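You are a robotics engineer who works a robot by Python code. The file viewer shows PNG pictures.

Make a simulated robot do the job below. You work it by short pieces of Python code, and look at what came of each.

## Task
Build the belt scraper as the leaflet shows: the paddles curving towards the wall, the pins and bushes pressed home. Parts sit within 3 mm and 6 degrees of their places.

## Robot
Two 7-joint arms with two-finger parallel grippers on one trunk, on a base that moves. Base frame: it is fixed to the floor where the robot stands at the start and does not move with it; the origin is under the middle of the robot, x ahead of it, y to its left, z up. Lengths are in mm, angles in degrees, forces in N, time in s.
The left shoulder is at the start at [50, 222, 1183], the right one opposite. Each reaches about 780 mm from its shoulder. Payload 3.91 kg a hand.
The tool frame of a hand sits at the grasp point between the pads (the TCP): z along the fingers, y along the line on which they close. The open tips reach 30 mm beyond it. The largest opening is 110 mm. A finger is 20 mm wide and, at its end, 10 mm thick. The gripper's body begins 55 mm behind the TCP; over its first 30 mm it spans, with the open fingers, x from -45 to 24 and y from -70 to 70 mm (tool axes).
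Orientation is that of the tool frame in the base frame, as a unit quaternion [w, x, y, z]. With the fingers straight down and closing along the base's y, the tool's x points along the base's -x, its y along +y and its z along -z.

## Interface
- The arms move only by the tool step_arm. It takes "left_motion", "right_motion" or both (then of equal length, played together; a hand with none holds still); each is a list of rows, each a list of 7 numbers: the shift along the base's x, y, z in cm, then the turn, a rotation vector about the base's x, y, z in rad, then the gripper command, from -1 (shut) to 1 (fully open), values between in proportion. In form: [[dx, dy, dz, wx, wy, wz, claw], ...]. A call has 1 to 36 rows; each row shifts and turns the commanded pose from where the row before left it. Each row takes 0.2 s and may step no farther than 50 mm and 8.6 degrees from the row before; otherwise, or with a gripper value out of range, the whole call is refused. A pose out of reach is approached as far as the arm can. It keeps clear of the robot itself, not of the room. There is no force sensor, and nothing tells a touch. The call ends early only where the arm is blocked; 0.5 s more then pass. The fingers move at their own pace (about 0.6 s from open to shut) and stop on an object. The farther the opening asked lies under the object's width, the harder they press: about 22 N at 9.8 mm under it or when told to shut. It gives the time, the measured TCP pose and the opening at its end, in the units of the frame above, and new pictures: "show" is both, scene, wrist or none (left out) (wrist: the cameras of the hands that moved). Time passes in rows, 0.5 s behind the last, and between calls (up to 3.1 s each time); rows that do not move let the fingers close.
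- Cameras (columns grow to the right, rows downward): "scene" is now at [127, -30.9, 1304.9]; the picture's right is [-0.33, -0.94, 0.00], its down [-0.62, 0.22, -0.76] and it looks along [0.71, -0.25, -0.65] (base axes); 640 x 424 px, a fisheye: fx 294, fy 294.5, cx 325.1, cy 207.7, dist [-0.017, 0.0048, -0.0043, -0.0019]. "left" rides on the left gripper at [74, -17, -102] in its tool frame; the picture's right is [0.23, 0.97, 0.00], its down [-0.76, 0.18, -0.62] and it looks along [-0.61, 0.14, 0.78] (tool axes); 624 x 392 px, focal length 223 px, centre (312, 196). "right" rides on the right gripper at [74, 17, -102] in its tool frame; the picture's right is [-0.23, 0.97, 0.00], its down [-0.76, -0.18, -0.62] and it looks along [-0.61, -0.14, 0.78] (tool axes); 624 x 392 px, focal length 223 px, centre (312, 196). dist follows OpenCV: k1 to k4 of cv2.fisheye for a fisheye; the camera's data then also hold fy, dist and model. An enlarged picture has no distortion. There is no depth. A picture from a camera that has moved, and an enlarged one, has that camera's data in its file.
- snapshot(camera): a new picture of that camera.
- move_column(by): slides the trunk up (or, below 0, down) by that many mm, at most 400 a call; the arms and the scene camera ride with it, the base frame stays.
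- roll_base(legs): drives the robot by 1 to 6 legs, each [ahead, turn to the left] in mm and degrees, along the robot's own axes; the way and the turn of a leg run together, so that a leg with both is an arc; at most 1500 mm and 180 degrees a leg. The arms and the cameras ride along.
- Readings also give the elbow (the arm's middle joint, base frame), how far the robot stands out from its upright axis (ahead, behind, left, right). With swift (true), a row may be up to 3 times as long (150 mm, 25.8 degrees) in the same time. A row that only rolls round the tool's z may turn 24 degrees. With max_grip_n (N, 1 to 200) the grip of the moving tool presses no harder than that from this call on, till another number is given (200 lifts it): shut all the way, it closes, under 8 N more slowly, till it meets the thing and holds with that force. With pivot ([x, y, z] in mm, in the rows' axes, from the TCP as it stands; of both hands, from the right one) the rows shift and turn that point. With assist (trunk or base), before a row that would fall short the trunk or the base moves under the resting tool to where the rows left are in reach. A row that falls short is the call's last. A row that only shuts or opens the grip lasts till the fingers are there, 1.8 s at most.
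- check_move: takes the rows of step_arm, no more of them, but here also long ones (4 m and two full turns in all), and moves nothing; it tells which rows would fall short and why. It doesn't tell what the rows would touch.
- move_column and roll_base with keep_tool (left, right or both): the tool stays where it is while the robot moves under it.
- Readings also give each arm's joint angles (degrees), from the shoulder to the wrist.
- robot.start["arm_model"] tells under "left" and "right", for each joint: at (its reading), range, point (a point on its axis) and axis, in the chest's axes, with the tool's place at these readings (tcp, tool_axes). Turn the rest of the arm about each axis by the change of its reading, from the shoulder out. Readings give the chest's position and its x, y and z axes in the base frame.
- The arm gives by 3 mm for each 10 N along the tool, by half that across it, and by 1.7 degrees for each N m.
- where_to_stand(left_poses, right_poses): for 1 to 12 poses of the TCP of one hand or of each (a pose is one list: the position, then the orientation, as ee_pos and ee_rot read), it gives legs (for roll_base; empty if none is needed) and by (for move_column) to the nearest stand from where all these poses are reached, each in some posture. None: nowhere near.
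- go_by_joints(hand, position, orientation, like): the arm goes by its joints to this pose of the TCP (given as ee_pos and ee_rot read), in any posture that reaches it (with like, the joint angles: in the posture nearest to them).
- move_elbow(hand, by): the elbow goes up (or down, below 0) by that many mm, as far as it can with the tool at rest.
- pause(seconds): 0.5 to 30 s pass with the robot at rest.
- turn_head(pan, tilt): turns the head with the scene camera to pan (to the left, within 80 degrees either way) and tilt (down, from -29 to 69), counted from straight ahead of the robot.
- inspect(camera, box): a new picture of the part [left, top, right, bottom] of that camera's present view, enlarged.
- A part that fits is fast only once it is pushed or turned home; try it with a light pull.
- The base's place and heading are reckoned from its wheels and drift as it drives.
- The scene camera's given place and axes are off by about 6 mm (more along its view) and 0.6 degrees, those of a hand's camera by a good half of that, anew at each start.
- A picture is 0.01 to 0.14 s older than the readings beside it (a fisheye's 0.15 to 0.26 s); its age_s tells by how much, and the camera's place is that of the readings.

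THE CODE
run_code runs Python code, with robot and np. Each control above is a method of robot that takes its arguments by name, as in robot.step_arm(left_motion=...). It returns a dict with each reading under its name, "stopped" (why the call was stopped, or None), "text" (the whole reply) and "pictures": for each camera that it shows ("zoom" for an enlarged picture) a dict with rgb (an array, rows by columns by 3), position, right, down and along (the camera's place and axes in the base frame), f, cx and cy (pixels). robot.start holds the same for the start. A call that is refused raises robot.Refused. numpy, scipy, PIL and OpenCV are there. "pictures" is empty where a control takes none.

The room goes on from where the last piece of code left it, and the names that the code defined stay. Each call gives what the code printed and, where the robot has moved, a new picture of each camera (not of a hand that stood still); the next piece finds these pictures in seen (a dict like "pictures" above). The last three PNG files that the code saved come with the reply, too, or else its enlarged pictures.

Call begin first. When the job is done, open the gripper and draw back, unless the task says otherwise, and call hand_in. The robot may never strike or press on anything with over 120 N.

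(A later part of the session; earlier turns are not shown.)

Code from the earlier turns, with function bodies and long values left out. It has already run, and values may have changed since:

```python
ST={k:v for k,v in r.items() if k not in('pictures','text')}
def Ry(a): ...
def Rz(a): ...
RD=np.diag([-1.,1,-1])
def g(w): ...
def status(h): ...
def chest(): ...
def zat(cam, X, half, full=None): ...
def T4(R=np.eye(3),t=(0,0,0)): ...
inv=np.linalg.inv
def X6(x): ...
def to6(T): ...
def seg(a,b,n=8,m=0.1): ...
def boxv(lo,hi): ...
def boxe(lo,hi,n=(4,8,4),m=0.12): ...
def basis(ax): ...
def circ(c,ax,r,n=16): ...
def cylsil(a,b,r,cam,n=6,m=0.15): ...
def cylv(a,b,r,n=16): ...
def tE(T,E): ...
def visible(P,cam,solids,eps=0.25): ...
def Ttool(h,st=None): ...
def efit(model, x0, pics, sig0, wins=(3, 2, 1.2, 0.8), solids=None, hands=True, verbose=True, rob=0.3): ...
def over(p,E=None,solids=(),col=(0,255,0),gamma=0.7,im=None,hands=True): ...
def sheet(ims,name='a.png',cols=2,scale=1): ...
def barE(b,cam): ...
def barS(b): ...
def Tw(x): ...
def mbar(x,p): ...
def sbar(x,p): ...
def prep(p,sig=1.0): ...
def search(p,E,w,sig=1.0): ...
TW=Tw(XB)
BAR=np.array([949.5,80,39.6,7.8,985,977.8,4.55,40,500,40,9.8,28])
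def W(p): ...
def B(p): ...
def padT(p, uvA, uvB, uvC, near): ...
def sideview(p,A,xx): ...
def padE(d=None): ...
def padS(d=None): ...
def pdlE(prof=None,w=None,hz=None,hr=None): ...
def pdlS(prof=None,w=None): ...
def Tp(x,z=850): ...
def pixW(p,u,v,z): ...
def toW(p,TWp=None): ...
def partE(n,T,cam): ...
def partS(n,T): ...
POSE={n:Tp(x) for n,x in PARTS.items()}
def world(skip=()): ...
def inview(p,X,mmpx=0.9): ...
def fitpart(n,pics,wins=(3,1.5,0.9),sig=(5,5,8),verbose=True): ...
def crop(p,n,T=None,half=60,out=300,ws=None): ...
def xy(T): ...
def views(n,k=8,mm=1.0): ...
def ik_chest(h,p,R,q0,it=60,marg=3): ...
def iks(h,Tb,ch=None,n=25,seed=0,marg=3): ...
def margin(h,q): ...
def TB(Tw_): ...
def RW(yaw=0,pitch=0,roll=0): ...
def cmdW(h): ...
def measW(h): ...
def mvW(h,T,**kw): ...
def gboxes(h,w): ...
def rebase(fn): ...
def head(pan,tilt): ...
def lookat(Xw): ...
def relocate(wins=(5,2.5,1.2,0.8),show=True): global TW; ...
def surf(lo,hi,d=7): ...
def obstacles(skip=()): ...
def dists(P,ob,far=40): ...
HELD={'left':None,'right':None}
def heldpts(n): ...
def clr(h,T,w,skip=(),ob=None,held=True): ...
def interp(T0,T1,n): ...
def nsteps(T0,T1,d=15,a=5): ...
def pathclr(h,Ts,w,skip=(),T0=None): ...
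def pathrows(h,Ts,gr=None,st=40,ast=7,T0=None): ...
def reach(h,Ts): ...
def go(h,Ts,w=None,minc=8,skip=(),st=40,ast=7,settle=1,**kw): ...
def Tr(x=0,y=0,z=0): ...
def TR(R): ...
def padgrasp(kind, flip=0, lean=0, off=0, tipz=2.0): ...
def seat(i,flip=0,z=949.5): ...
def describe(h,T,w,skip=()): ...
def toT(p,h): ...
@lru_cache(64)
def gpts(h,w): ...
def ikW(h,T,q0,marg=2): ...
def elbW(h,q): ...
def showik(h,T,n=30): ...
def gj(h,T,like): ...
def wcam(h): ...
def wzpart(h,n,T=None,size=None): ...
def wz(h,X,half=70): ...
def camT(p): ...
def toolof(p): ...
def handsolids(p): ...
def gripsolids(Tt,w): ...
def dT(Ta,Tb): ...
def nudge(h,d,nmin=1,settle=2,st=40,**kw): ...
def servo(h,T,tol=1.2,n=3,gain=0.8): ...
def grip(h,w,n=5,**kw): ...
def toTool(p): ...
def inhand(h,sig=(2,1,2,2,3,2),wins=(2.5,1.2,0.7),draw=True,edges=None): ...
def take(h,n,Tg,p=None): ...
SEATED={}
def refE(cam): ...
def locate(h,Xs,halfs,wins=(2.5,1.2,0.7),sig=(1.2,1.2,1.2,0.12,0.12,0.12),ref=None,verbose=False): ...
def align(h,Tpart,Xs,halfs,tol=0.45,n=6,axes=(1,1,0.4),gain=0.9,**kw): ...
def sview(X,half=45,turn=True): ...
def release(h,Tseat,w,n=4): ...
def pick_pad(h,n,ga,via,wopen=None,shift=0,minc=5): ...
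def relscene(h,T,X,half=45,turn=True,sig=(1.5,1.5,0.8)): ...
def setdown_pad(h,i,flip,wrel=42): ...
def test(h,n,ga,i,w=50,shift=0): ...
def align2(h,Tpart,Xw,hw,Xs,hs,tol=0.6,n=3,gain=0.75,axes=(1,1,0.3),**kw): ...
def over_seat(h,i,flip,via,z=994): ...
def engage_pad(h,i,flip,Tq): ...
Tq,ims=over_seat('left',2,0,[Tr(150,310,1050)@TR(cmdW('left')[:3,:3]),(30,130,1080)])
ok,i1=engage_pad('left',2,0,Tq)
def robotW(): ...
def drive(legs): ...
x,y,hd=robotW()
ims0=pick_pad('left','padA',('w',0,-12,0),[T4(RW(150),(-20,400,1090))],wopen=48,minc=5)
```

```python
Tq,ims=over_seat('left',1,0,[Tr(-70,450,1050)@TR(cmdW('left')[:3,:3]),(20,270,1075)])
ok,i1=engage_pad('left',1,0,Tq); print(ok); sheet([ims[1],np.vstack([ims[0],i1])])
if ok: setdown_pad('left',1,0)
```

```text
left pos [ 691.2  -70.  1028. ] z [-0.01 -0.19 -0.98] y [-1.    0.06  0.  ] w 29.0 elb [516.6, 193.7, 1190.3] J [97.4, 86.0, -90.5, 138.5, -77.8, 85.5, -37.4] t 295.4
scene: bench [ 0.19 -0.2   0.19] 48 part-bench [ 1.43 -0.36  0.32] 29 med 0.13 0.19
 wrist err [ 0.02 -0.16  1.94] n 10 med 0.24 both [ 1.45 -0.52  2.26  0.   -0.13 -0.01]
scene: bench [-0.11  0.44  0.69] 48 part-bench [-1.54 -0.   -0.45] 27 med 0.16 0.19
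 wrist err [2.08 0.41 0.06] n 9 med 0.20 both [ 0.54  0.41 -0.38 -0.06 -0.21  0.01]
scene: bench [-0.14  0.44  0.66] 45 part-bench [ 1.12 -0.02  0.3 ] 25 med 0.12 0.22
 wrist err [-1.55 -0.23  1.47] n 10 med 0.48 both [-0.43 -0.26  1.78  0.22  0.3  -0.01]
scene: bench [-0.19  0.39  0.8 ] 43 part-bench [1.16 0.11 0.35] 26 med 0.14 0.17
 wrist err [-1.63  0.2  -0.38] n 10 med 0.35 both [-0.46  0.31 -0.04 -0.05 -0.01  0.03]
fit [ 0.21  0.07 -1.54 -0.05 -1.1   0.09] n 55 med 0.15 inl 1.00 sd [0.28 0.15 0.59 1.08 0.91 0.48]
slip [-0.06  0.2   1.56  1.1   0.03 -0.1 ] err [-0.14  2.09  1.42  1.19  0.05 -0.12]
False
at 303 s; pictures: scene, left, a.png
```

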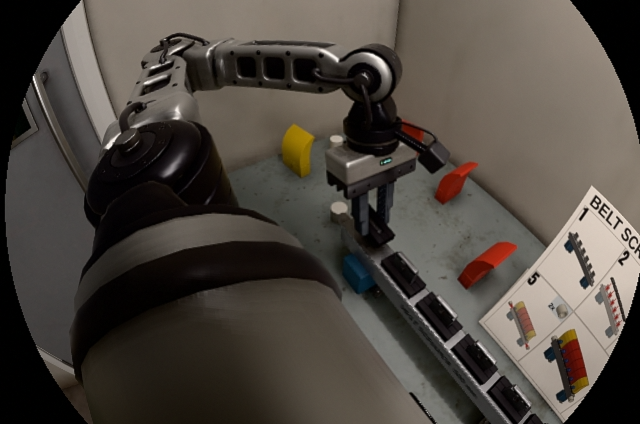

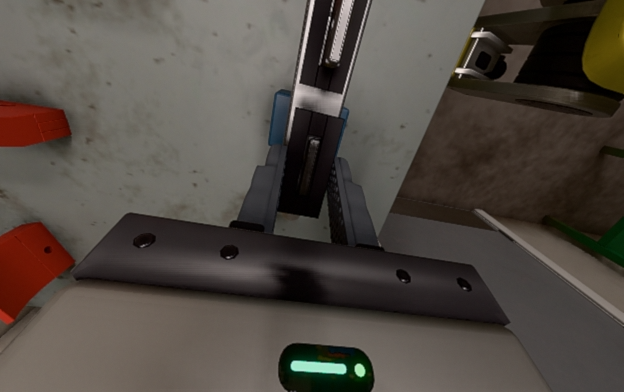

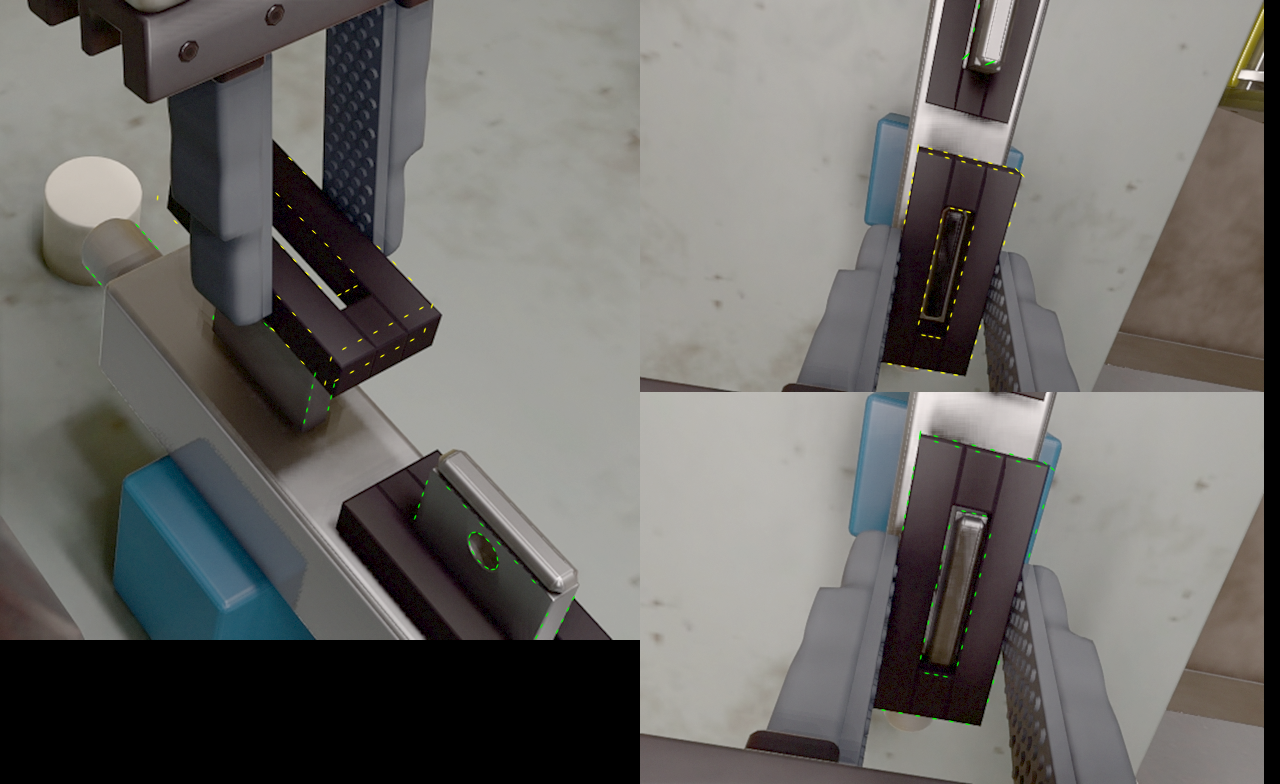

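```python
n_,T0=HELD['left']; HELD['left']=(n_,Tr(x=1.5)@T0); i1=inhand('left',wins=(1.0,0.7))
Tq,im=relscene('left',measW('left'),[0,190,980],42,True); print(dT(Tq,seat(1,0,980)))
sheet([im,i1])
```

```text
fit [-0.05 -0.16 -1.42 -0.23 -0.07  0.15] n 51 med 0.08 inl 0.98 sd [0.33 0.16 0.62 1.13 0.92 0.52]
scene: bench [-0.16  0.2   0.78] 32 part-bench [-1.29  1.37  0.02] 35 med 0.20 0.21
[-1.29  2.31  3.1   1.26  0.25 -0.31]
at 304 s; pictures: scene, a.png
```

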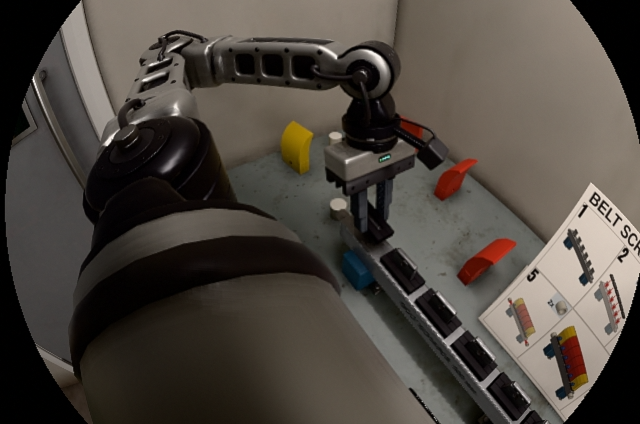

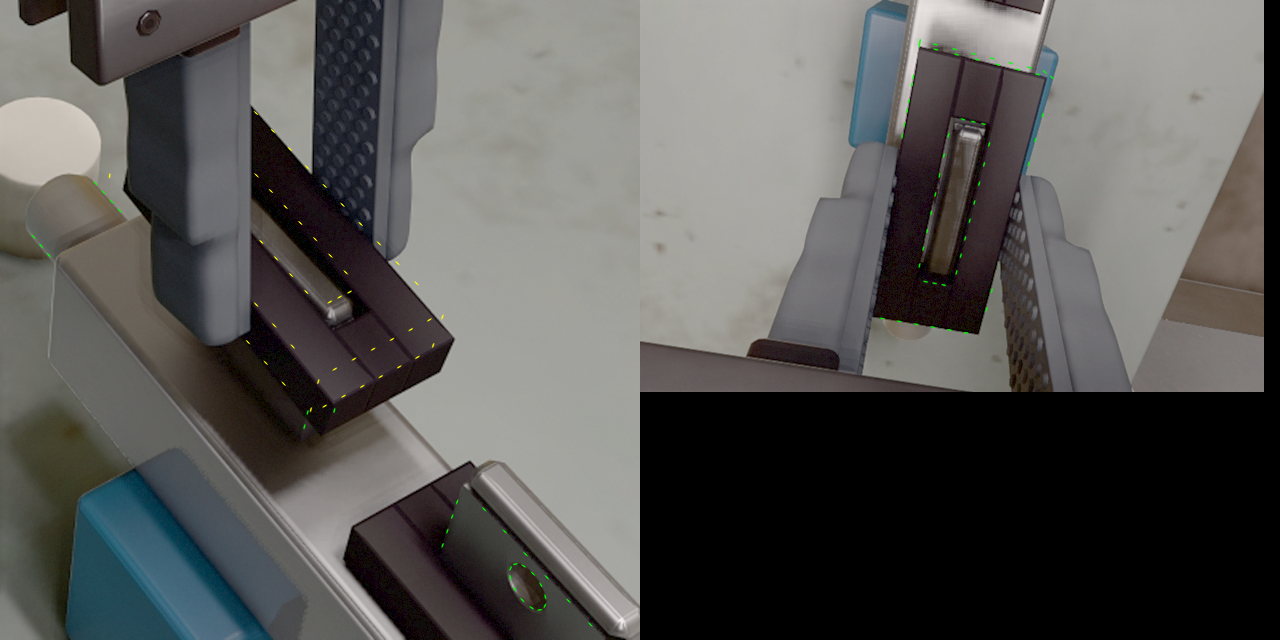

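```python
HELD['left']=('padA',Tr(x=1.0)@inv(padgrasp('w',0,-12,0)))
setdown_pad('left',1,0)
go('left',T4(RW(90),(100,300,1130)))
s=lookat([0,0,960]); ps=[toW(zat('scene',B([0,y,960]),62,s)) for y in(160,0,-160)]
E=np.vstack([partE(n,POSE[n],None) for n in POSE if n.startswith('pad')])
sheet([over(p,E,world(),gamma=0.55) for p in ps],cols=3,scale=0.85)
```

```text
down [-0.35 -0.42  2.6   0.95  0.34 -0.16]
42.0
at 313 s; pictures: scene, left, a.png
```

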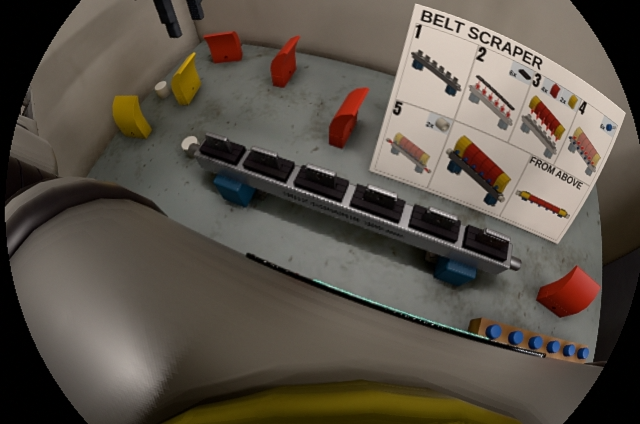

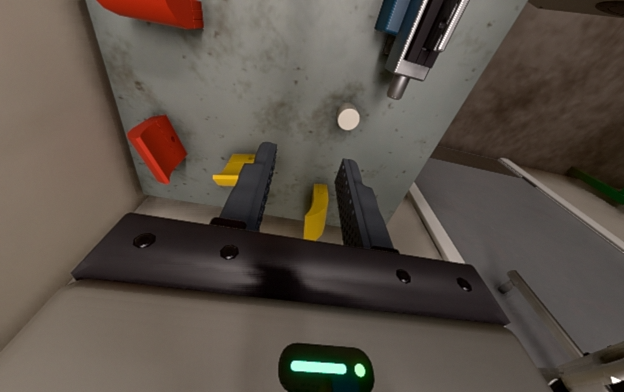

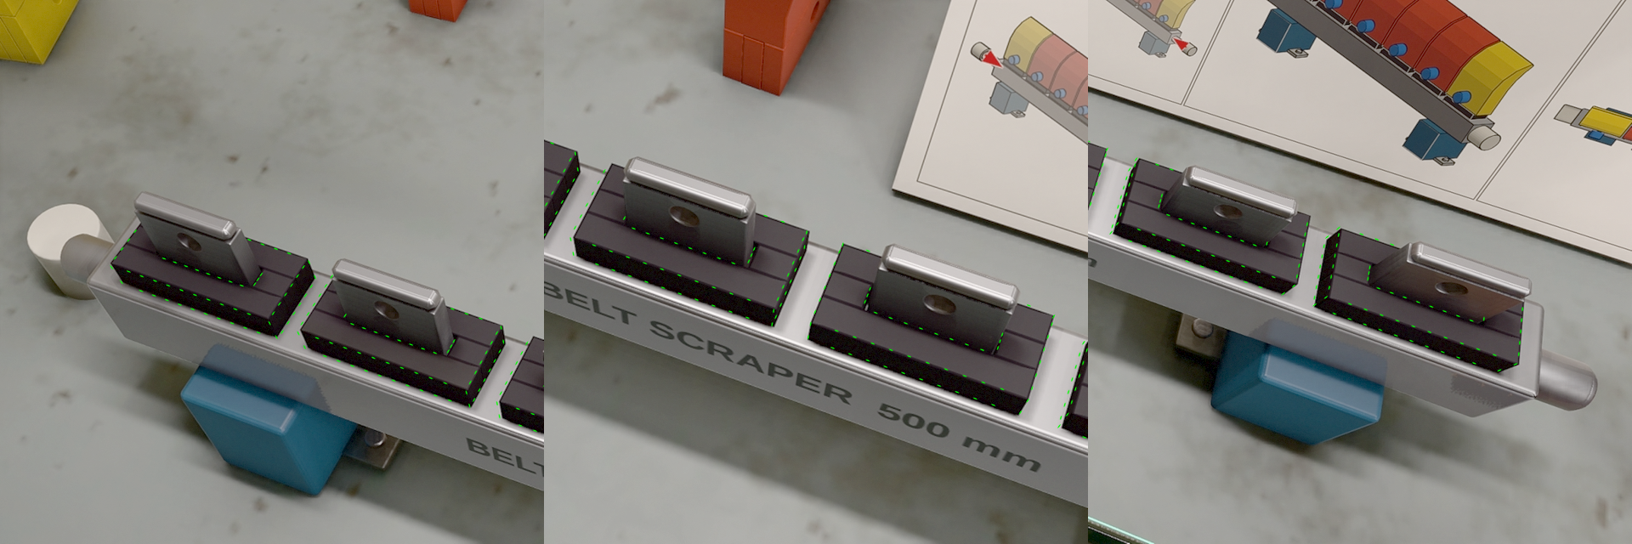

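```python
def pdlgrasp(flip=0,lean=0,th=16,ut=46.6):
    t=np.radians(th); u=np.array([np.sin(t),0,np.cos(t)]); nn=np.array([np.cos(t),0,-np.sin(t)])
    # flip 0: camera on the paddle's -y side
    R=Ry(th)@Rz(90+180*flip)@RD
    T=T4(R,u*(ut+30)-13.4*nn)
    return T@Tr(z=10)@TR(Ry(-lean))@Tr(z=-10)
def pseat(i,z=961.5): return Tr(0,(3.5-i)*80,z)
def test2(h,n,ga,i,w=50):
    Gp=pdlgrasp(*ga); print(n,ga); q0=np.array(ST[h+'_joint angles'])
    for nm,T in (('pick',POSE[n]@Gp),('seat',pseat(i)@Gp)):
        o=[]
        for d7 in(0,120,-120):
            q,e=ikW(h,T,[110,35,-112,100,-70,75,d7]); o.append((e,q))
        e,q=min(o,key=lambda t:t[0]); print('  ',nm,'x',T[:3,0],'z',T[:3,2],q.round(),round(e,1),elbW(h,q).round(),clr(h,T,w,(n,'table','bar')))
for h,n,i in(('left','Y1',1),('left','R3',2),('left','R2',3),('left','R1',4),('right','R4',5),('left','Y2',6)):
    for f in(0,1): test2(h,n,(f,),i)
```

```text
Y1 (0,)
   pick x [ 0.15 -0.99  0.  ] z [-0.27 -0.04 -0.96] [ 108.   82. -126.   72.  -83.   89.  -93.] 0.0 [-172.  454. 1193.] {'wallL': 34.7}
   seat x [-0. -1.  0.] z [-0.28  0.   -0.96] [ 118.   68. -114.  128.  -67.   94.  -33.] 0.0 [-112.  431. 1240.] {}
Y1 (1,)
   pick x [-0.15  0.99 -0.  ] z [-0.27 -0.04 -0.96] [ 113.   82. -134.   72.  -81.   88.   87.] 0.0 [-170.  454. 1197.] {'wallL': -14.9}
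   seat x [ 0.  1. -0.] z [-0.28  0.   -0.96] [ 139.   61. -139.  128.  -62.   84.  142.] 0.0 [-116.  416. 1294.] {}
R3 (0,)
   pick x [-1.    0.05  0.  ] z [ 0.01  0.28 -0.96] [ 103.   17. -123.   90.  -83.   76. -114.] 0.0 [  56.  233. 1242.] {'leaf': -14.3}
   seat x [-0. -1.  0.] z [-0.28  0.   -0.96] [ 115.   52. -110.  128.  -63.   86.  -20.] 0.0 [ -46.  385. 1264.] {}
R3 (1,)
   pick x [ 1.   -0.05 -0.  ] z [ 0.01  0.28 -0.96] [ 108.   14. -129.   90.  -78.   71.   65.] 0.0 [  54.  218. 1263.] {'leaf': -8.9}
   seat x [ 0.  1. -0.] z [-0.28  0.   -0.96] [ 135.   43. -134.  128.  -54.   72.  151.] 0.0 [ -59.  355. 1338.] {}
R2 (0,)
   pick x [-1.   -0.07  0.  ] z [-0.02  0.28 -0.96] [  93.   28. -115.   55.  -88.   80. -149.] 0.0 [  42.  286. 1192.] {}
   seat x [-0. -1.  0.] z [-0.28  0.   -0.96] [101.  37. -94. 123. -66.  89.  -5.] 0.0 [  17.  325. 1232.] {}
R2 (1,)
   pick x [ 1.    0.07 -0.  ] z [-0.02  0.28 -0.96] [  97.   26. -126.   55.  -79.   75.   30.] 0.0 [  46.  276. 1210.] {}
   seat x [ 0.  1. -0.] z [-0.28  0.   -0.96] [ 118.   34. -113.  123.  -57.   76.  168.] 0.0 [   3.  312. 1300.] {}
R1 (0,)
   pick x [-0.35  0.94  0.  ] z [ 0.26  0.1  -0.96] [  92.   42. -124.   34.  -64.   57.  100.] 0.0 [   5.  347. 1184.] {'Y2': 28.4}
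   seat x [-0. -1.  0.] z [-0.28  0.   -0.96] [ 122.   15. -115.  114.  -48.   67.  -11.] 0.0 [  23.  222. 1336.] {}
R1 (1,)
   pick x [ 0.35 -0.94 -0.  ] z [ 0.26  0.1  -0.96] [  87.   43. -109.   34.  -77.   61.  -79.] 0.0 [   0.  352. 1170.] {'Y2': 22.1}
   seat x [ 0.  1. -0.] z [-0.28  0.   -0.96] [ 121.   16. -114.  114.  -50.   69.  170.] 0.0 [  26.  226. 1329.] {}
R4 (0,)
   pick x [-0.25 -0.97  0.  ] z [-0.27  0.07 -0.96] [ 116.   85. -133.  120.  -85.   85.  137.] 0.0 [-189. -579. 1192.] {'holder': 35.9}
   seat x [-0. -1.  0.] z [-0.28  0.   -0.96] [ 118.   25. -112.  118.  -54.   73.  170.] 0.0 [  19. -391. 1311.] {}
R4 (1,)
   pick x [ 0.25  0.97 -0.  ] z [-0.27  0.07 -0.96] [ 110.   86. -127.  120.  -85.   85.  -43.] 0.0 [-190. -579. 1189.] {'holder': 35.9}
   seat x [ 0.  1. -0.] z [-0.28  0.   -0.96] [ 123.   23. -118.  118.  -50.   68.  -14.] 0.0 [  11. -381. 1334.] {}
Y2 (0,)
   pick x [-0.98 -0.21  0.  ] z [-0.06  0.27 -0.96] [ 101.   63. -122.   74.  -94.   76. -155.] 0.0 [ -79.  419. 1204.] {}
   seat x [-0. -1.  0.] z [-0.28  0.   -0.96] [ 117.  -14. -110.   83.  -42.   71.   -9.] 0.0 [  27.   72. 1312.] {}
Y2 (1,)
   pick x [ 0.98  0.21 -0.  ] z [-0.06  0.27 -0.96] [ 109.   60. -136.   74.  -88.   71.   25.] 0.0 [ -71.  412. 1225.] {}
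   seat x [ 0.  1. -0.] z [-0.28  0.   -0.96] [ 124.  -17. -116.   83.  -31.   67.  164.] 0.0 [   8.   59. 1338.] {}
at 313 s; pictures: none, as the robot has not moved
```

```python
GW=T4(RD,(3,0,74))
def pre_pdl(h,n,Gp,via,wopen,back=95,minc=6):
    ims=[]; tg=lambda: POSE[n]@Gp
    go(h,via+[tg()@Tr(z=-back)],w=wopen,minc=minc)
    p=wzpart(h,n); fitpart(n,[p],wins=(3,1.5,0.8)); ims.append(over(p,partE(n,POSE[n],p['position']),world(),gamma=0.6))
    print('own clearance',pathclr(h,[tg()],wopen).get(n))
    go(h,tg()@Tr(z=-12),skip=(n,),st=18,minc=minc,settle=2)
    p=wzpart(h,n); fitpart(n,[p],wins=(2,1,0.8)); e=dT(tg(),toolof(p)); nudge(h,e,st=6)
    for k in range(3):
        p=wzpart(h,n); fitpart(n,[p],wins=(2,1,0.8)); e=dT(tg(),toolof(p)); print('at grasp',-e)
        if np.abs(e[:3]).max()<1.2 or k==2: break
        nudge(h,e*0.7)
    ims.append(over(p,partE(n,POSE[n],p['position']),world(),gamma=0.6)); return p,ims
s=lookat([180,100,900])
p,ims=pre_pdl('left','R3',GW,[T4(RW(180),(150,170,1100)),T4(RW(265),(178,80,1060))],100); status('left')
sheet(ims)
```

```text
fit [180.2   68.19 -92.88] n 86 med 0.13 inl 1.00 sd [0.1  0.08 0.26]
own clearance 11.9
fit [180.02  68.61 -93.27] n 63 med 0.23 inl 0.95 sd [0.12 0.12 0.4 ]
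fit [180.23  67.95 -92.91] n 60 med 0.08 inl 1.00 sd [0.1  0.11 0.36]
at grasp [-1.44  0.35 -0.84  0.05 -0.02 -0.02]
fit [180.16  68.22 -93.3 ] n 60 med 0.18 inl 0.97 sd [0.11 0.12 0.43]
at grasp [-0.57  0.57 -0.51  0.11 -0.06  0.28]
left pos [ 861.6 -216.8  923.1] z [ 0.  0. -1.] y [ 0.99 -0.11  0.  ] w 100.0 elb [728.6, 28.5, 1178.9] J [89.2, 32.6, -103.2, 94.9, -91.9, 76.6, 149.8] t 323.4
at 323 s; pictures: scene, left, a.png
```

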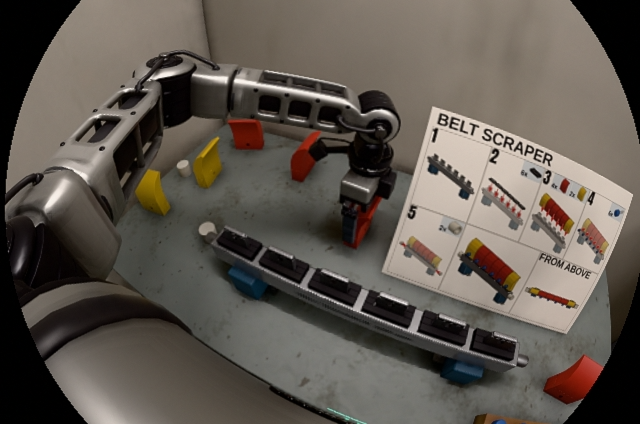

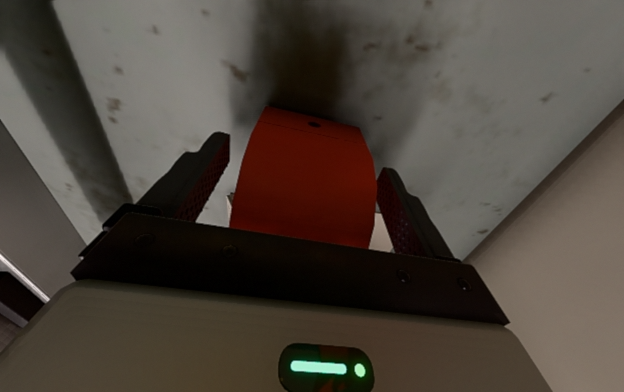

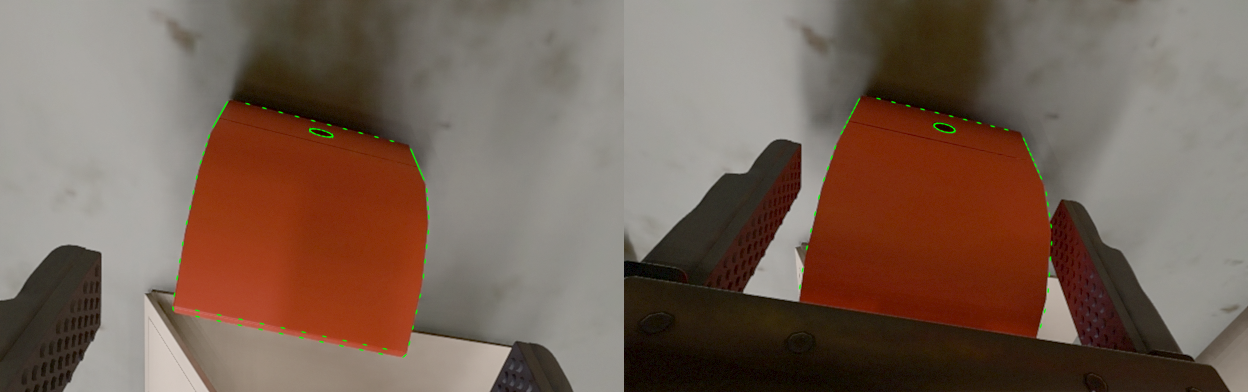

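```python
def lift_pdl(h,n,Gp,p,wp,up=165):
    grip(h,wp+5,2); print('grip',grip(h,0,4)); take(h,n,Gp,p)
    mvW(h,Tr(z=15)@cmdW(h),st=6); i0=inhand(h,sig=(2,1,1.5,1.5,2,1.5)); go(h,Tr(z=up-15)@cmdW(h),st=25,minc=6); print(ST[h+'_grip_width'])
    return inhand(h,sig=(2,1,1.5,1.5,2,1.5))
i0=lift_pdl('left','R3',GW,p,76)
G=inv(HELD['left'][1]); print(to6(G))
go('left',[T4(RW(180),(130,110,1105)),T4(RW(90),(80,120,1110)),Tr(25,0,0)@pseat(2,1025)@G,pseat(2,1015)@G]); go('left',pseat(2,997)@G,minc=2,st=10); status('left')
T,info,ims,x=locate('left',[[0,120,975]],[170],verbose=True); print(dT(T@HELD['left'][1],pseat(2,997)))
Tq,im=relscene('left',T,[0,110,1000],58); print(dT(Tq,pseat(2,997)))
sheet([im,np.vstack([i0,ims[0]])])
```

```text
grip 76.0
fit [-0.12 -0.3   1.15  0.11  0.26 -0.25] n 49 med 0.10 inl 1.00 sd [0.33 0.18 0.66 0.32 0.5  0.4 ]
76.0
fit [ 0.14 -0.02  0.44 -0.04 -0.48 -0.16] n 51 med 0.06 inl 1.00 sd [0.32 0.16 0.64 0.29 0.49 0.39]
[   2.39    0.29   75.08   -0.64 -179.78   -0.11]
left pos [ 691.8 -152.6 1072. ] z [-0.  0. -1.] y [0.06 1.   0.  ] w 76.0 elb [653.2, 126.5, 1199.8] J [94.5, 56.0, -73.8, 137.1, -73.3, 101.7, -96.9] t 337.7
fit [ 1.02  0.82 -0.06  0.01 -0.03  0.11] n 70 med 0.19 inl 0.89 sd [0.39 0.46 0.47 0.11 0.11 0.05]
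[ 2.28 -0.22 -0.43  0.02 -0.01  0.07]
scene: bench [-0.68  0.63  0.57] 80 part-bench [-0.06 -0.16  0.02] 55 med 0.22 0.14
[ 2.22 -0.38 -0.41  0.02 -0.01  0.07]
at 339 s; pictures: scene, left, a.png
```

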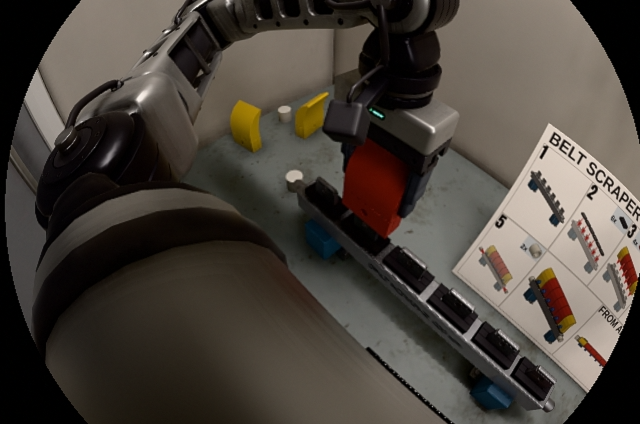

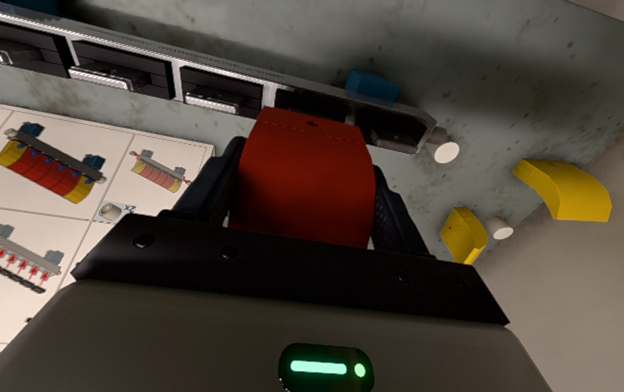

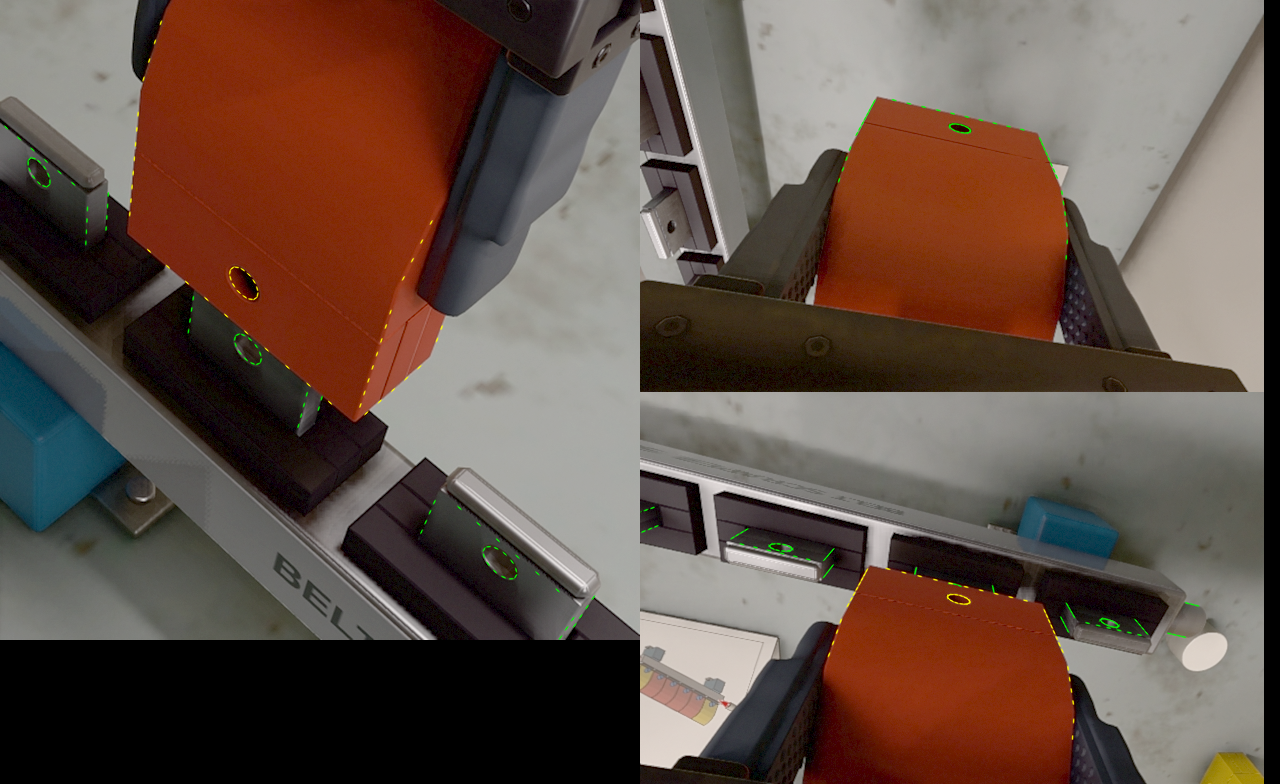

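```python
def engage_pdl(h,i,Tq,Xw,hw,dz=14,z0=994):
    e=dT(pseat(i,z0),Tq)
    if np.abs(e[:2]).max()>1.2: raise RuntimeError('not aligned %s'%e)
    T0=HELD[h][1].copy(); nudge(h,[e[0]*0.4,e[1]*0.4,e[2]-dz],st=2.5); i1=inhand(h,sig=(1,1,1,1,1,1)); slip=to6(inv(T0)@HELD[h][1])
    T,info,ims,x=locate(h,Xw,hw); Tq,im=relscene(h,T,[0,(3.5-i)*80,990],58,False); e=dT(Tq,pseat(i,z0-dz)); print('slip',slip,'err',e)
    ok=abs(slip[2])<1.5 and np.abs(slip[3:]).max()<1.5 and e[2]<2.2
    return ok,Tq,[im,np.vstack([ims[0],i1])]
Xw,hw=[[0,120,975]],[170]
Tq,ims=align2('left',pseat(2,994),Xw,hw,[0,110,1000],58,tol=0.5,n=4)
ok,Tq,ims=engage_pdl('left',2,Tq,Xw,hw); print(ok); sheet(ims)
```

```text
scene: bench [0.11 0.35 0.64] 76 part-bench [-0.11 -0.28 -0.12] 55 med 0.14 0.12
 wrist err [ 2.11 -0.18  2.61] n 72 med 0.15 both [ 1.99 -0.46  2.5   0.02 -0.02  0.08]
scene: bench [0.13 0.37 0.56] 69 part-bench [-0.06 -0.07 -0.01] 56 med 0.14 0.13
 wrist err [ 0.79 -0.4   0.74] n 68 med 0.21 both [ 0.73 -0.46  0.73  0.03 -0.01  0.07]
scene: bench [0.08 0.33 0.62] 68 part-bench [-0.39 -0.26 -0.26] 54 med 0.17 0.14
 wrist err [0.52 0.77 0.25] n 63 med 0.14 both [ 0.13  0.51 -0.    0.04 -0.03  0.11]
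scene: bench [0.12 0.32 0.59] 66 part-bench [-0.04 -0.11 -0.1 ] 55 med 0.17 0.13
 wrist err [ 0.4   0.78 -0.82] n 65 med 0.14 both [ 0.36  0.66 -0.92  0.02 -0.12  0.07]
scene: bench [0.11 0.34 0.62] 66 part-bench [-0.09 -0.15 -0.15] 55 med 0.14 0.12
 wrist err [-0.29  0.07 -0.19] n 62 med 0.15 both [-0.38 -0.08 -0.34  0.06 -0.02 -0.41]
fit [ 0.01 -0.17 -0.52 -0.07  0.39 -0.16] n 54 med 0.08 inl 1.00 sd [0.28 0.15 0.56 0.27 0.43 0.38]
scene: bench [0.09 0.35 0.73] 57 part-bench [ 0.08  0.04 -0.36] 55 med 0.13 0.09
slip [-0.42 -0.09  0.52  0.08  0.39  0.16] err [-0.67 -0.67 -0.04  0.15  0.4  -0.25]
True
at 349 s; pictures: scene, left, a.png
```

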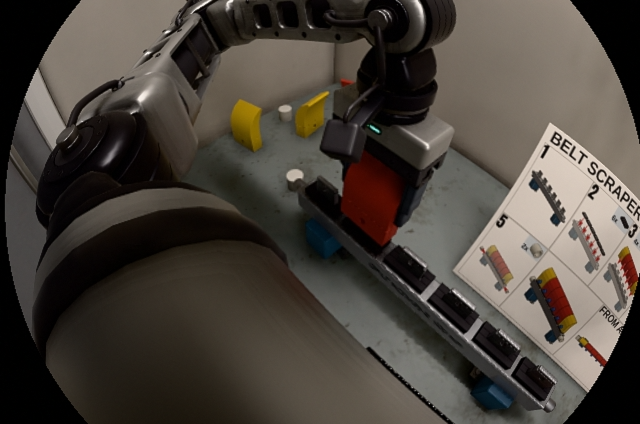

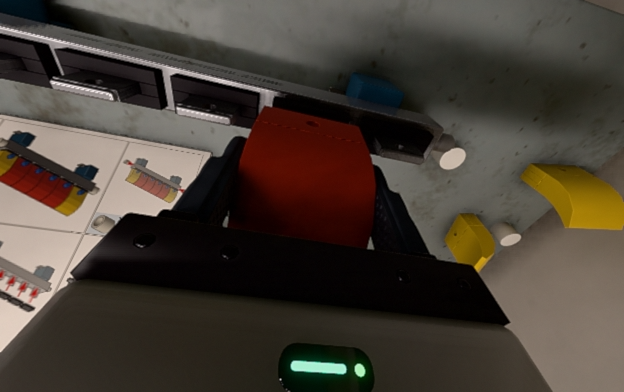

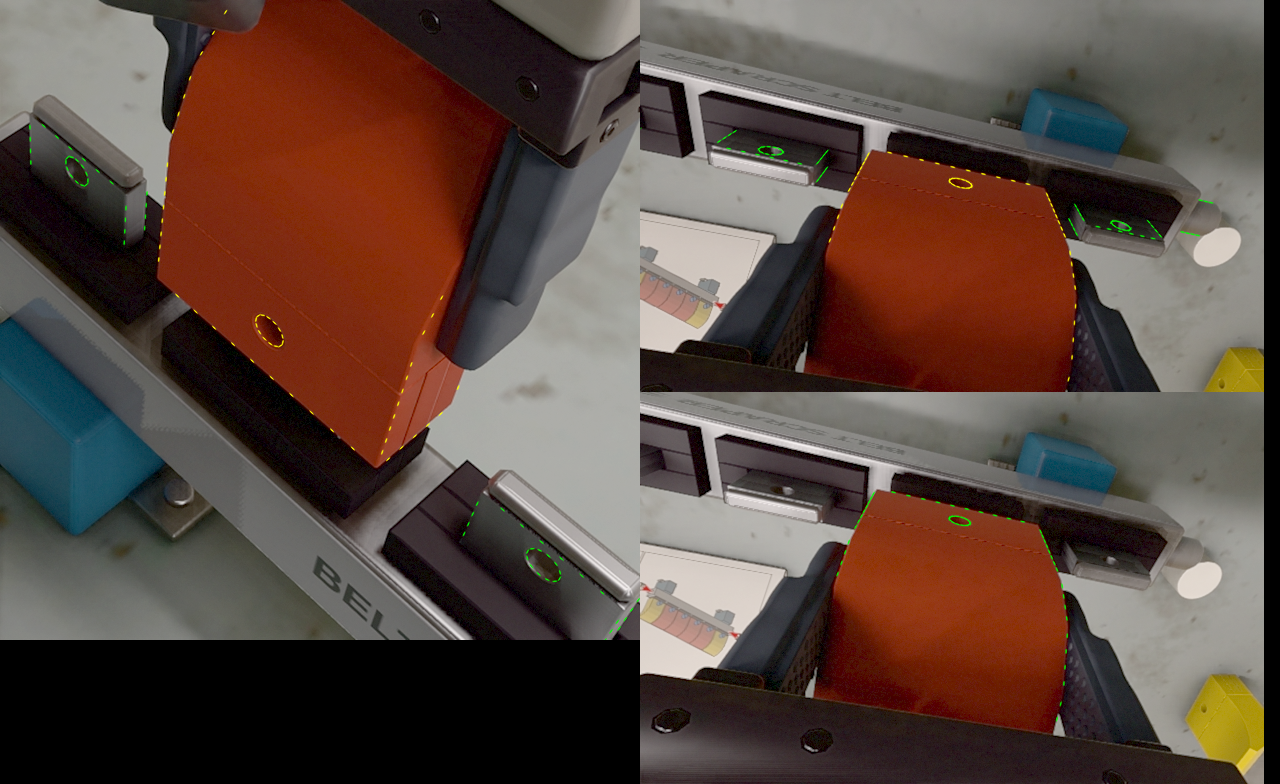

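```python
def seat_pdl(h,i,Tq,Xw,hw):
    e=dT(pseat(i,963.5),Tq); nudge(h,[e[0]*0.6,e[1]*0.6,e[2]],st=3)
    T,info,ims,x=locate(h,Xw,hw); Tq,im=relscene(h,T,[0,(3.5-i)*80,990],58,False); e=dT(pseat(i,960.8),Tq); print('near seat',dT(Tq,pseat(i)))
    nudge(h,[e[0]*0.6,e[1]*0.7,min(e[2],-1)],st=1.5)
    T,info,ims,x=locate(h,Xw,hw); Tq,im=relscene(h,T,[0,(3.5-i)*80,990],58,False); print('seated',dT(Tq,pseat(i)))
    return Tq,im
def check_pdl(n,i):
    p=sview([0,(3.5-i)*80,995],58); ws=world()
    xb,ib=efit(lambda x,p:tE(Tr(*x),refE(p['position'])),np.zeros(3),[p],(1.5,1.5,1.5),(2.5,1.2,0.7),solids=lambda x,p:[v+x for v in ws],verbose=False)
    T0=Tr(*xb)@pseat(i); wo=[v+xb for v in world((n,))]
    x,ip=efit(lambda x,p:partE(n,T0@X6(x),p['position']),np.zeros(6),[p],(1,1,0.5,0.5,2,1.5),(2.5,1.2,0.7),solids=lambda x,p:wo+partS(n,T0@X6(x)),verbose=False)
    print(n,'on',i,'off',x,'bench',xb,ib['n'],ip['n'],ip['med'])
    return over(p,partE(n,T0@X6(x),p['position']),wo+partS(n,T0@X6(x)),gamma=0.55),pseat(i)@X6(x)
Tq,im=seat_pdl('left',2,Tq,Xw,hw)
print(release('left',pseat(2),90)); nudge('left',[0,0,75],st=12); go('left',Tr(60,120,40)@cmdW('left'))
i2,Tn=check_pdl('R3',2); sheet([im,i2])
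```

```text
scene: bench [0.11 0.4  0.71] 57 part-bench [ 0.03 -0.02  0.01] 54 med 0.12 0.07
near seat [-0.75 -0.54  2.6   0.13  0.39 -0.25]
scene: bench [0.14 0.38 0.72] 57 part-bench [-0.05 -0.05 -0.11] 56 med 0.13 0.05
seated [-0.91  0.11  0.11  0.12  0.39 -0.22]
90.1
R3 on 2 off [-0.82  0.37 -0.31  0.01  0.49 -0.18] bench [-0.02  0.12  0.95] 55 104 0.07235214076708289
at 360 s; pictures: scene, left, a.png
```

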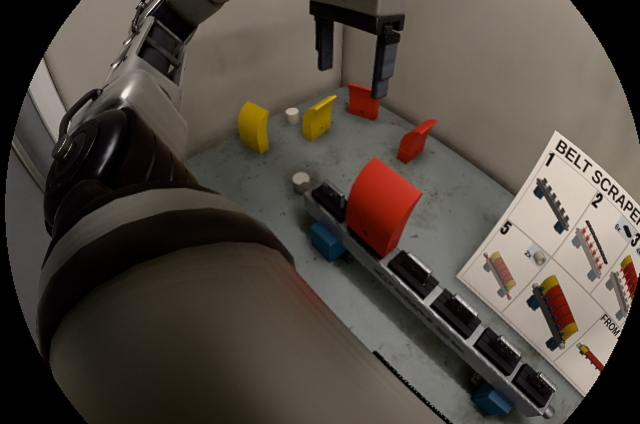

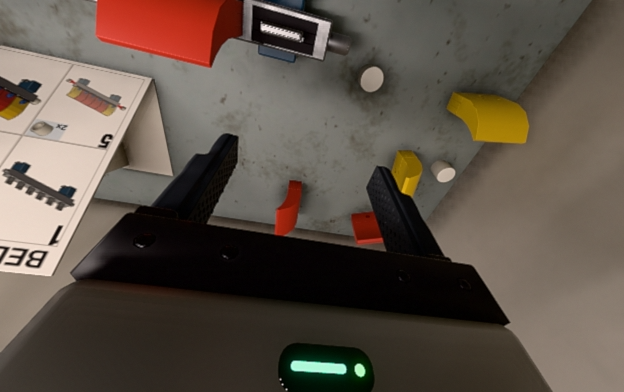

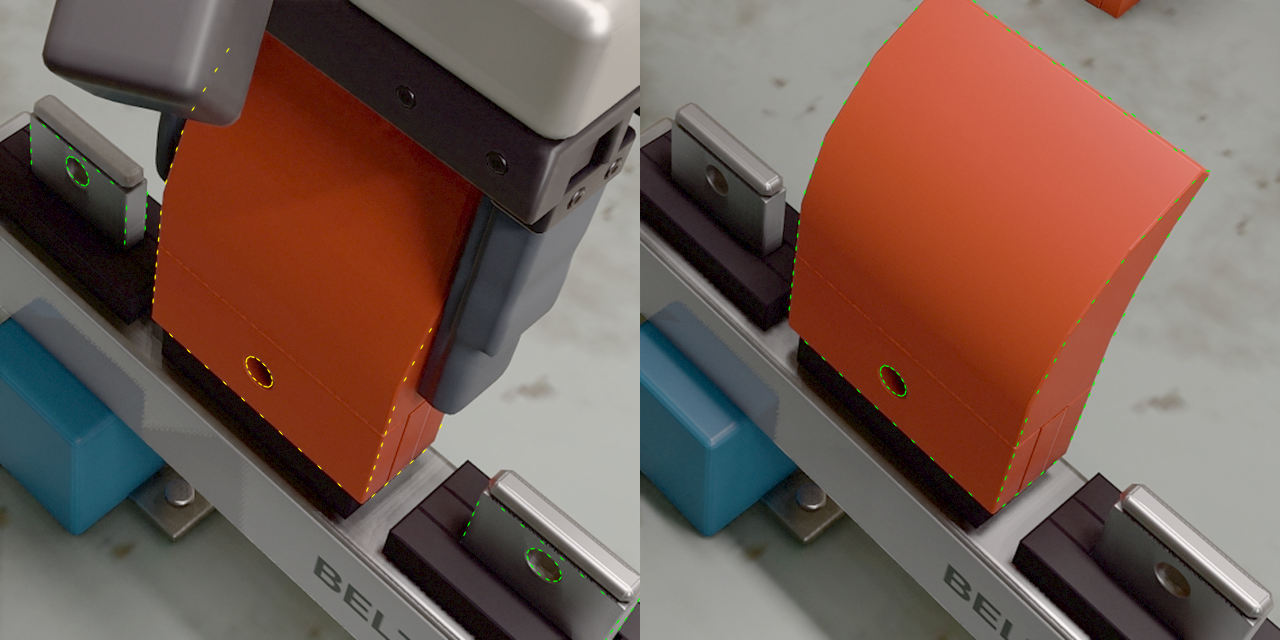

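```python
POSE['R3']=Tn; SEATED['R3']=2
def refE(cam):
    return np.vstack([barE(BAR,cam)]+[partE(n,POSE[n],cam) for n in SEATED])
GP=pdlgrasp(0)
s=lookat([50,450,900])
p,ims=pre_pdl('left','Y1',GP,[T4(RW(60),(80,400,1120))],56,back=85); status('left'); print(W(ST['left_elbow']))
sheet(ims)
```

```text
fit [ 33.49 523.45   8.81] n 104 med 0.10 inl 0.97 sd [0.08 0.09 0.16]
own clearance 9.4
fit [ 32.59 522.6    8.92] n 91 med 0.09 inl 0.99 sd [0.08 0.1  0.16]
fit [ 33.61 522.75   8.9 ] n 87 med 0.09 inl 0.98 sd [0.09 0.12 0.16]
at grasp [ 0.04  0.09  0.39 -0.15 -0.26 -0.1 ]
left pos [748.3 248.3 927.6] z [-0.27 -0.03 -0.96] y [-0.96 -0.1   0.27] w 55.9 elb [523.5, 188.8, 1175.0] J [75.2, 84.1, -88.1, 72.3, -88.2, 93.2, -93.1] t 366.8
[-179.64  452.85 1175.  ]
at 367 s; pictures: scene, left, a.png
```

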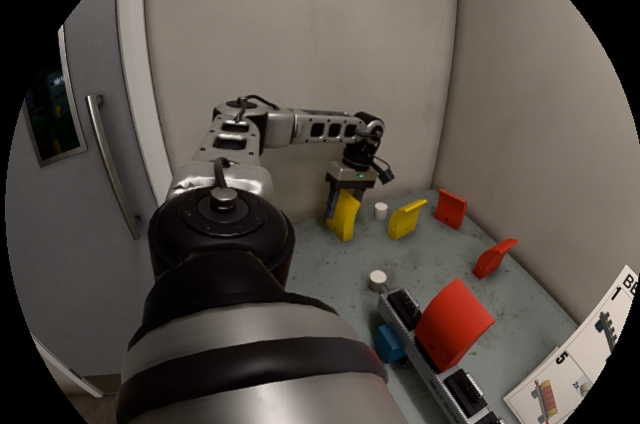

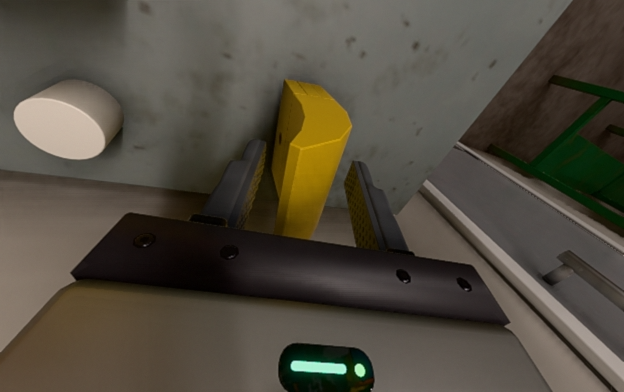

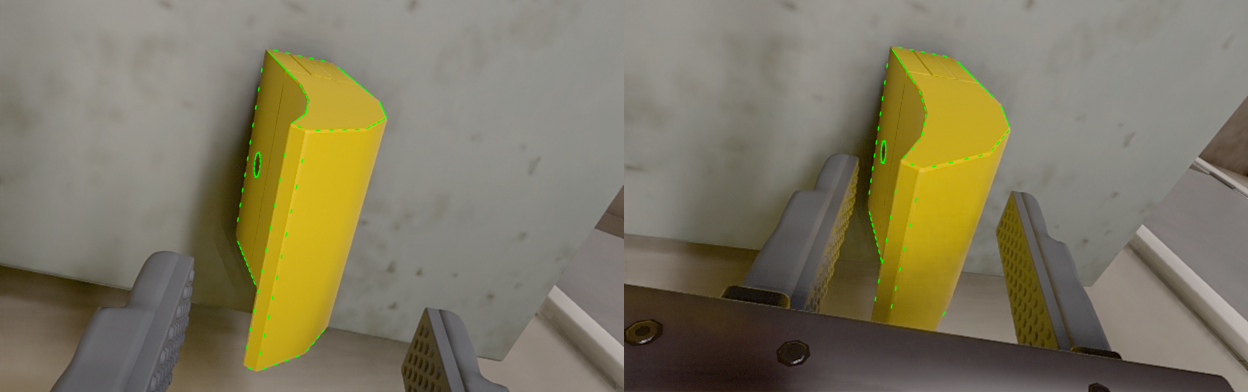

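```python
def lift_pdl(h,n,Gp,p,wp,up=165):
    grip(h,wp+12,1); grip(h,wp+4,2); print('grip',grip(h,0,4)); take(h,n,Gp,p)
    mvW(h,Tr(z=15)@cmdW(h),st=6); i0=inhand(h,sig=(1.5,1.5,1.5,2,2,1.5)); go(h,Tr(z=up-15)@cmdW(h),st=25,minc=6); print(ST[h+'_grip_width'])
    i1=inhand(h,sig=(1.5,1.5,1.5,2,2,1.5)); print('in hand vs plan',to6(Gp@HELD[h][1])); return [i0,i1]
ims=lift_pdl('left','Y1',GP,p,29,up=120); sheet(ims)
```

```text
grip 28.7
fit [ 0.1  -0.51  0.19  0.43  0.05  0.07] n 66 med 0.05 inl 1.00 sd [0.23 0.14 0.72 0.15 0.2  0.26]
28.7
fit [ 0.05 -0.1  -0.23 -0.18  0.    0.08] n 67 med 0.09 inl 1.00 sd [0.25 0.13 0.75 0.15 0.2  0.27]
in hand vs plan [ 0.73 -0.1  -0.56 -0.09 -0.25 -0.13]
at 372 s; pictures: scene, left, a.png
```

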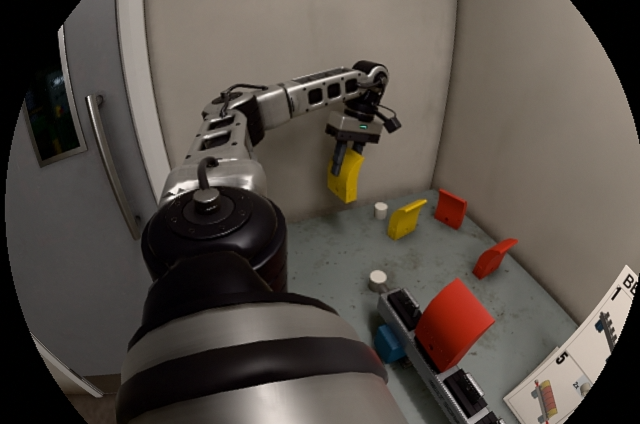

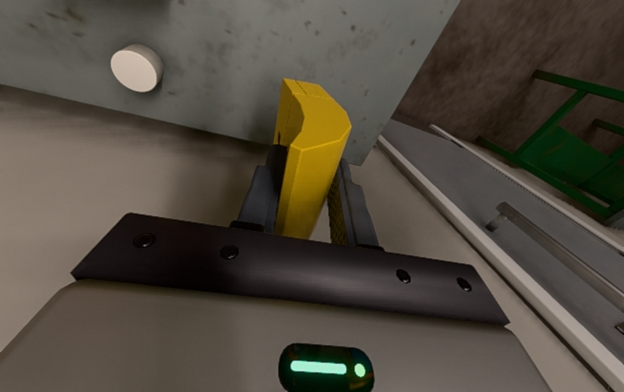

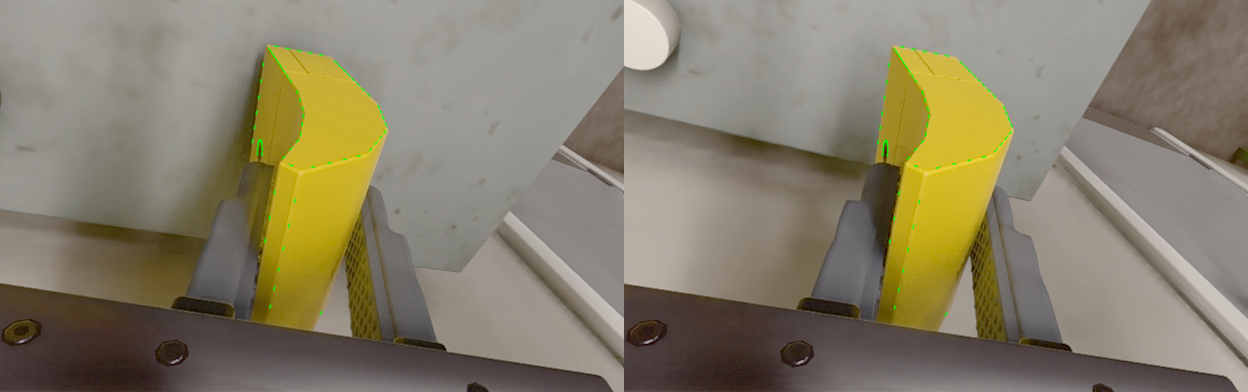

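```python
def over_pdl(h,i,via,side):
    G=inv(HELD[h][1]); y=(3.5-i)*80
    go(h,[v if v.shape==(4,4) else Tr(*v)@G for v in map(np.array,via)]+[Tr(0,side*14,0)@pseat(i,1020)@G],minc=6); go(h,Tr(0,side*5,0)@pseat(i,997)@G,minc=2,st=8); status(h)
    c=wcam(h); Xw,hw=[[0,y+0.75*(c[1]-y),985]],[150]
    Tq,ims=align2(h,pseat(i,994),Xw,hw,[0,y+0.1*(c[1]-y),1000],60,tol=0.55,n=5); return Tq,ims,Xw,hw
Tq,ims,Xw,hw=over_pdl('left',1,[(20,400,1020)],1); sheet(ims[::-1])
```

```text
Traceback (most recent call last):
  File "code75", line 7, in <module>
    Tq,ims,Xw,hw=over_pdl('left',1,[(20,400,1020)],1); sheet(ims[::-1])
                 ~~~~~~~~^^^^^^^^^^^^^^^^^^^^^^^^^^^^
  File "code75", line 4, in over_pdl
    go(h,[v if v.shape==(4,4) else Tr(*v)@G for v in map(np.array,via)]+[Tr(0,side*14,0)@pseat(i,1020)@G],minc=6); go(h,Tr(0,side*5,0)@pseat(i,997)@G,minc=2,st=8); status(h)
    ~~^^^^^^^^^^^^^^^^^^^^^^^^^^^^^^^^^^^^^^^^^^^^^^^^^^^^^^^^^^^^^^^^^^^^^^^^^^^^^^^^^^^^^^^^^^^^^^^^^^^^^^^^^^^
  File "code43", line 69, in go
    if m: raise RuntimeError(m)
          ^^^^^^^^^^^^^^^^^^^^^
RuntimeError: left hand would fall short: row 3 (row 3: joint 3, 6 at its end (1 is at the shoulder); short by 20.0 mm and 1.0 degrees; another posture of the arm reaches the last pose; with assist the robot looks for a place from which the rows are in reach)
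at 372 s; pictures: scene
```

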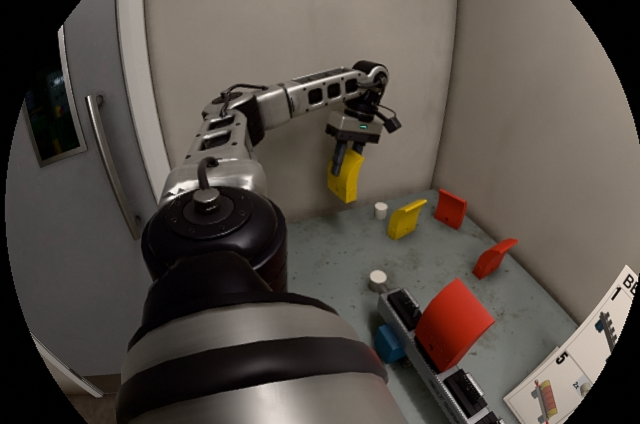

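```python
G=inv(HELD['left'][1])
for via in ([(15,400,975),(0,300,1005),(0,214,1005)],[(15,380,975),(0,300,1000),(0,214,1000)],[(40,330,975),(10,280,1005),(0,214,1005)]):
    print(reach('left',[Tr(*v)@G for v in via]),pathclr('left',[Tr(*v)@G for v in via],29))
status('left')
```

```text
None {'bar': 15.0, 'R3': 17.7}
None {'bar': 10.0, 'padA': 38.5, 'R3': 17.7}
None {'bar': 15.0, 'R3': 17.7}
left pos [ 746.8  247.1 1048.2] z [-0.26 -0.02 -0.96] y [-0.96 -0.1   0.27] w 28.7 elb [519.6, 191.9, 1184.8] J [86.2, 85.2, -76.4, 74.2, -93.9, 114.7, -92.6] t 371.8
at 372 s; pictures: scene
```

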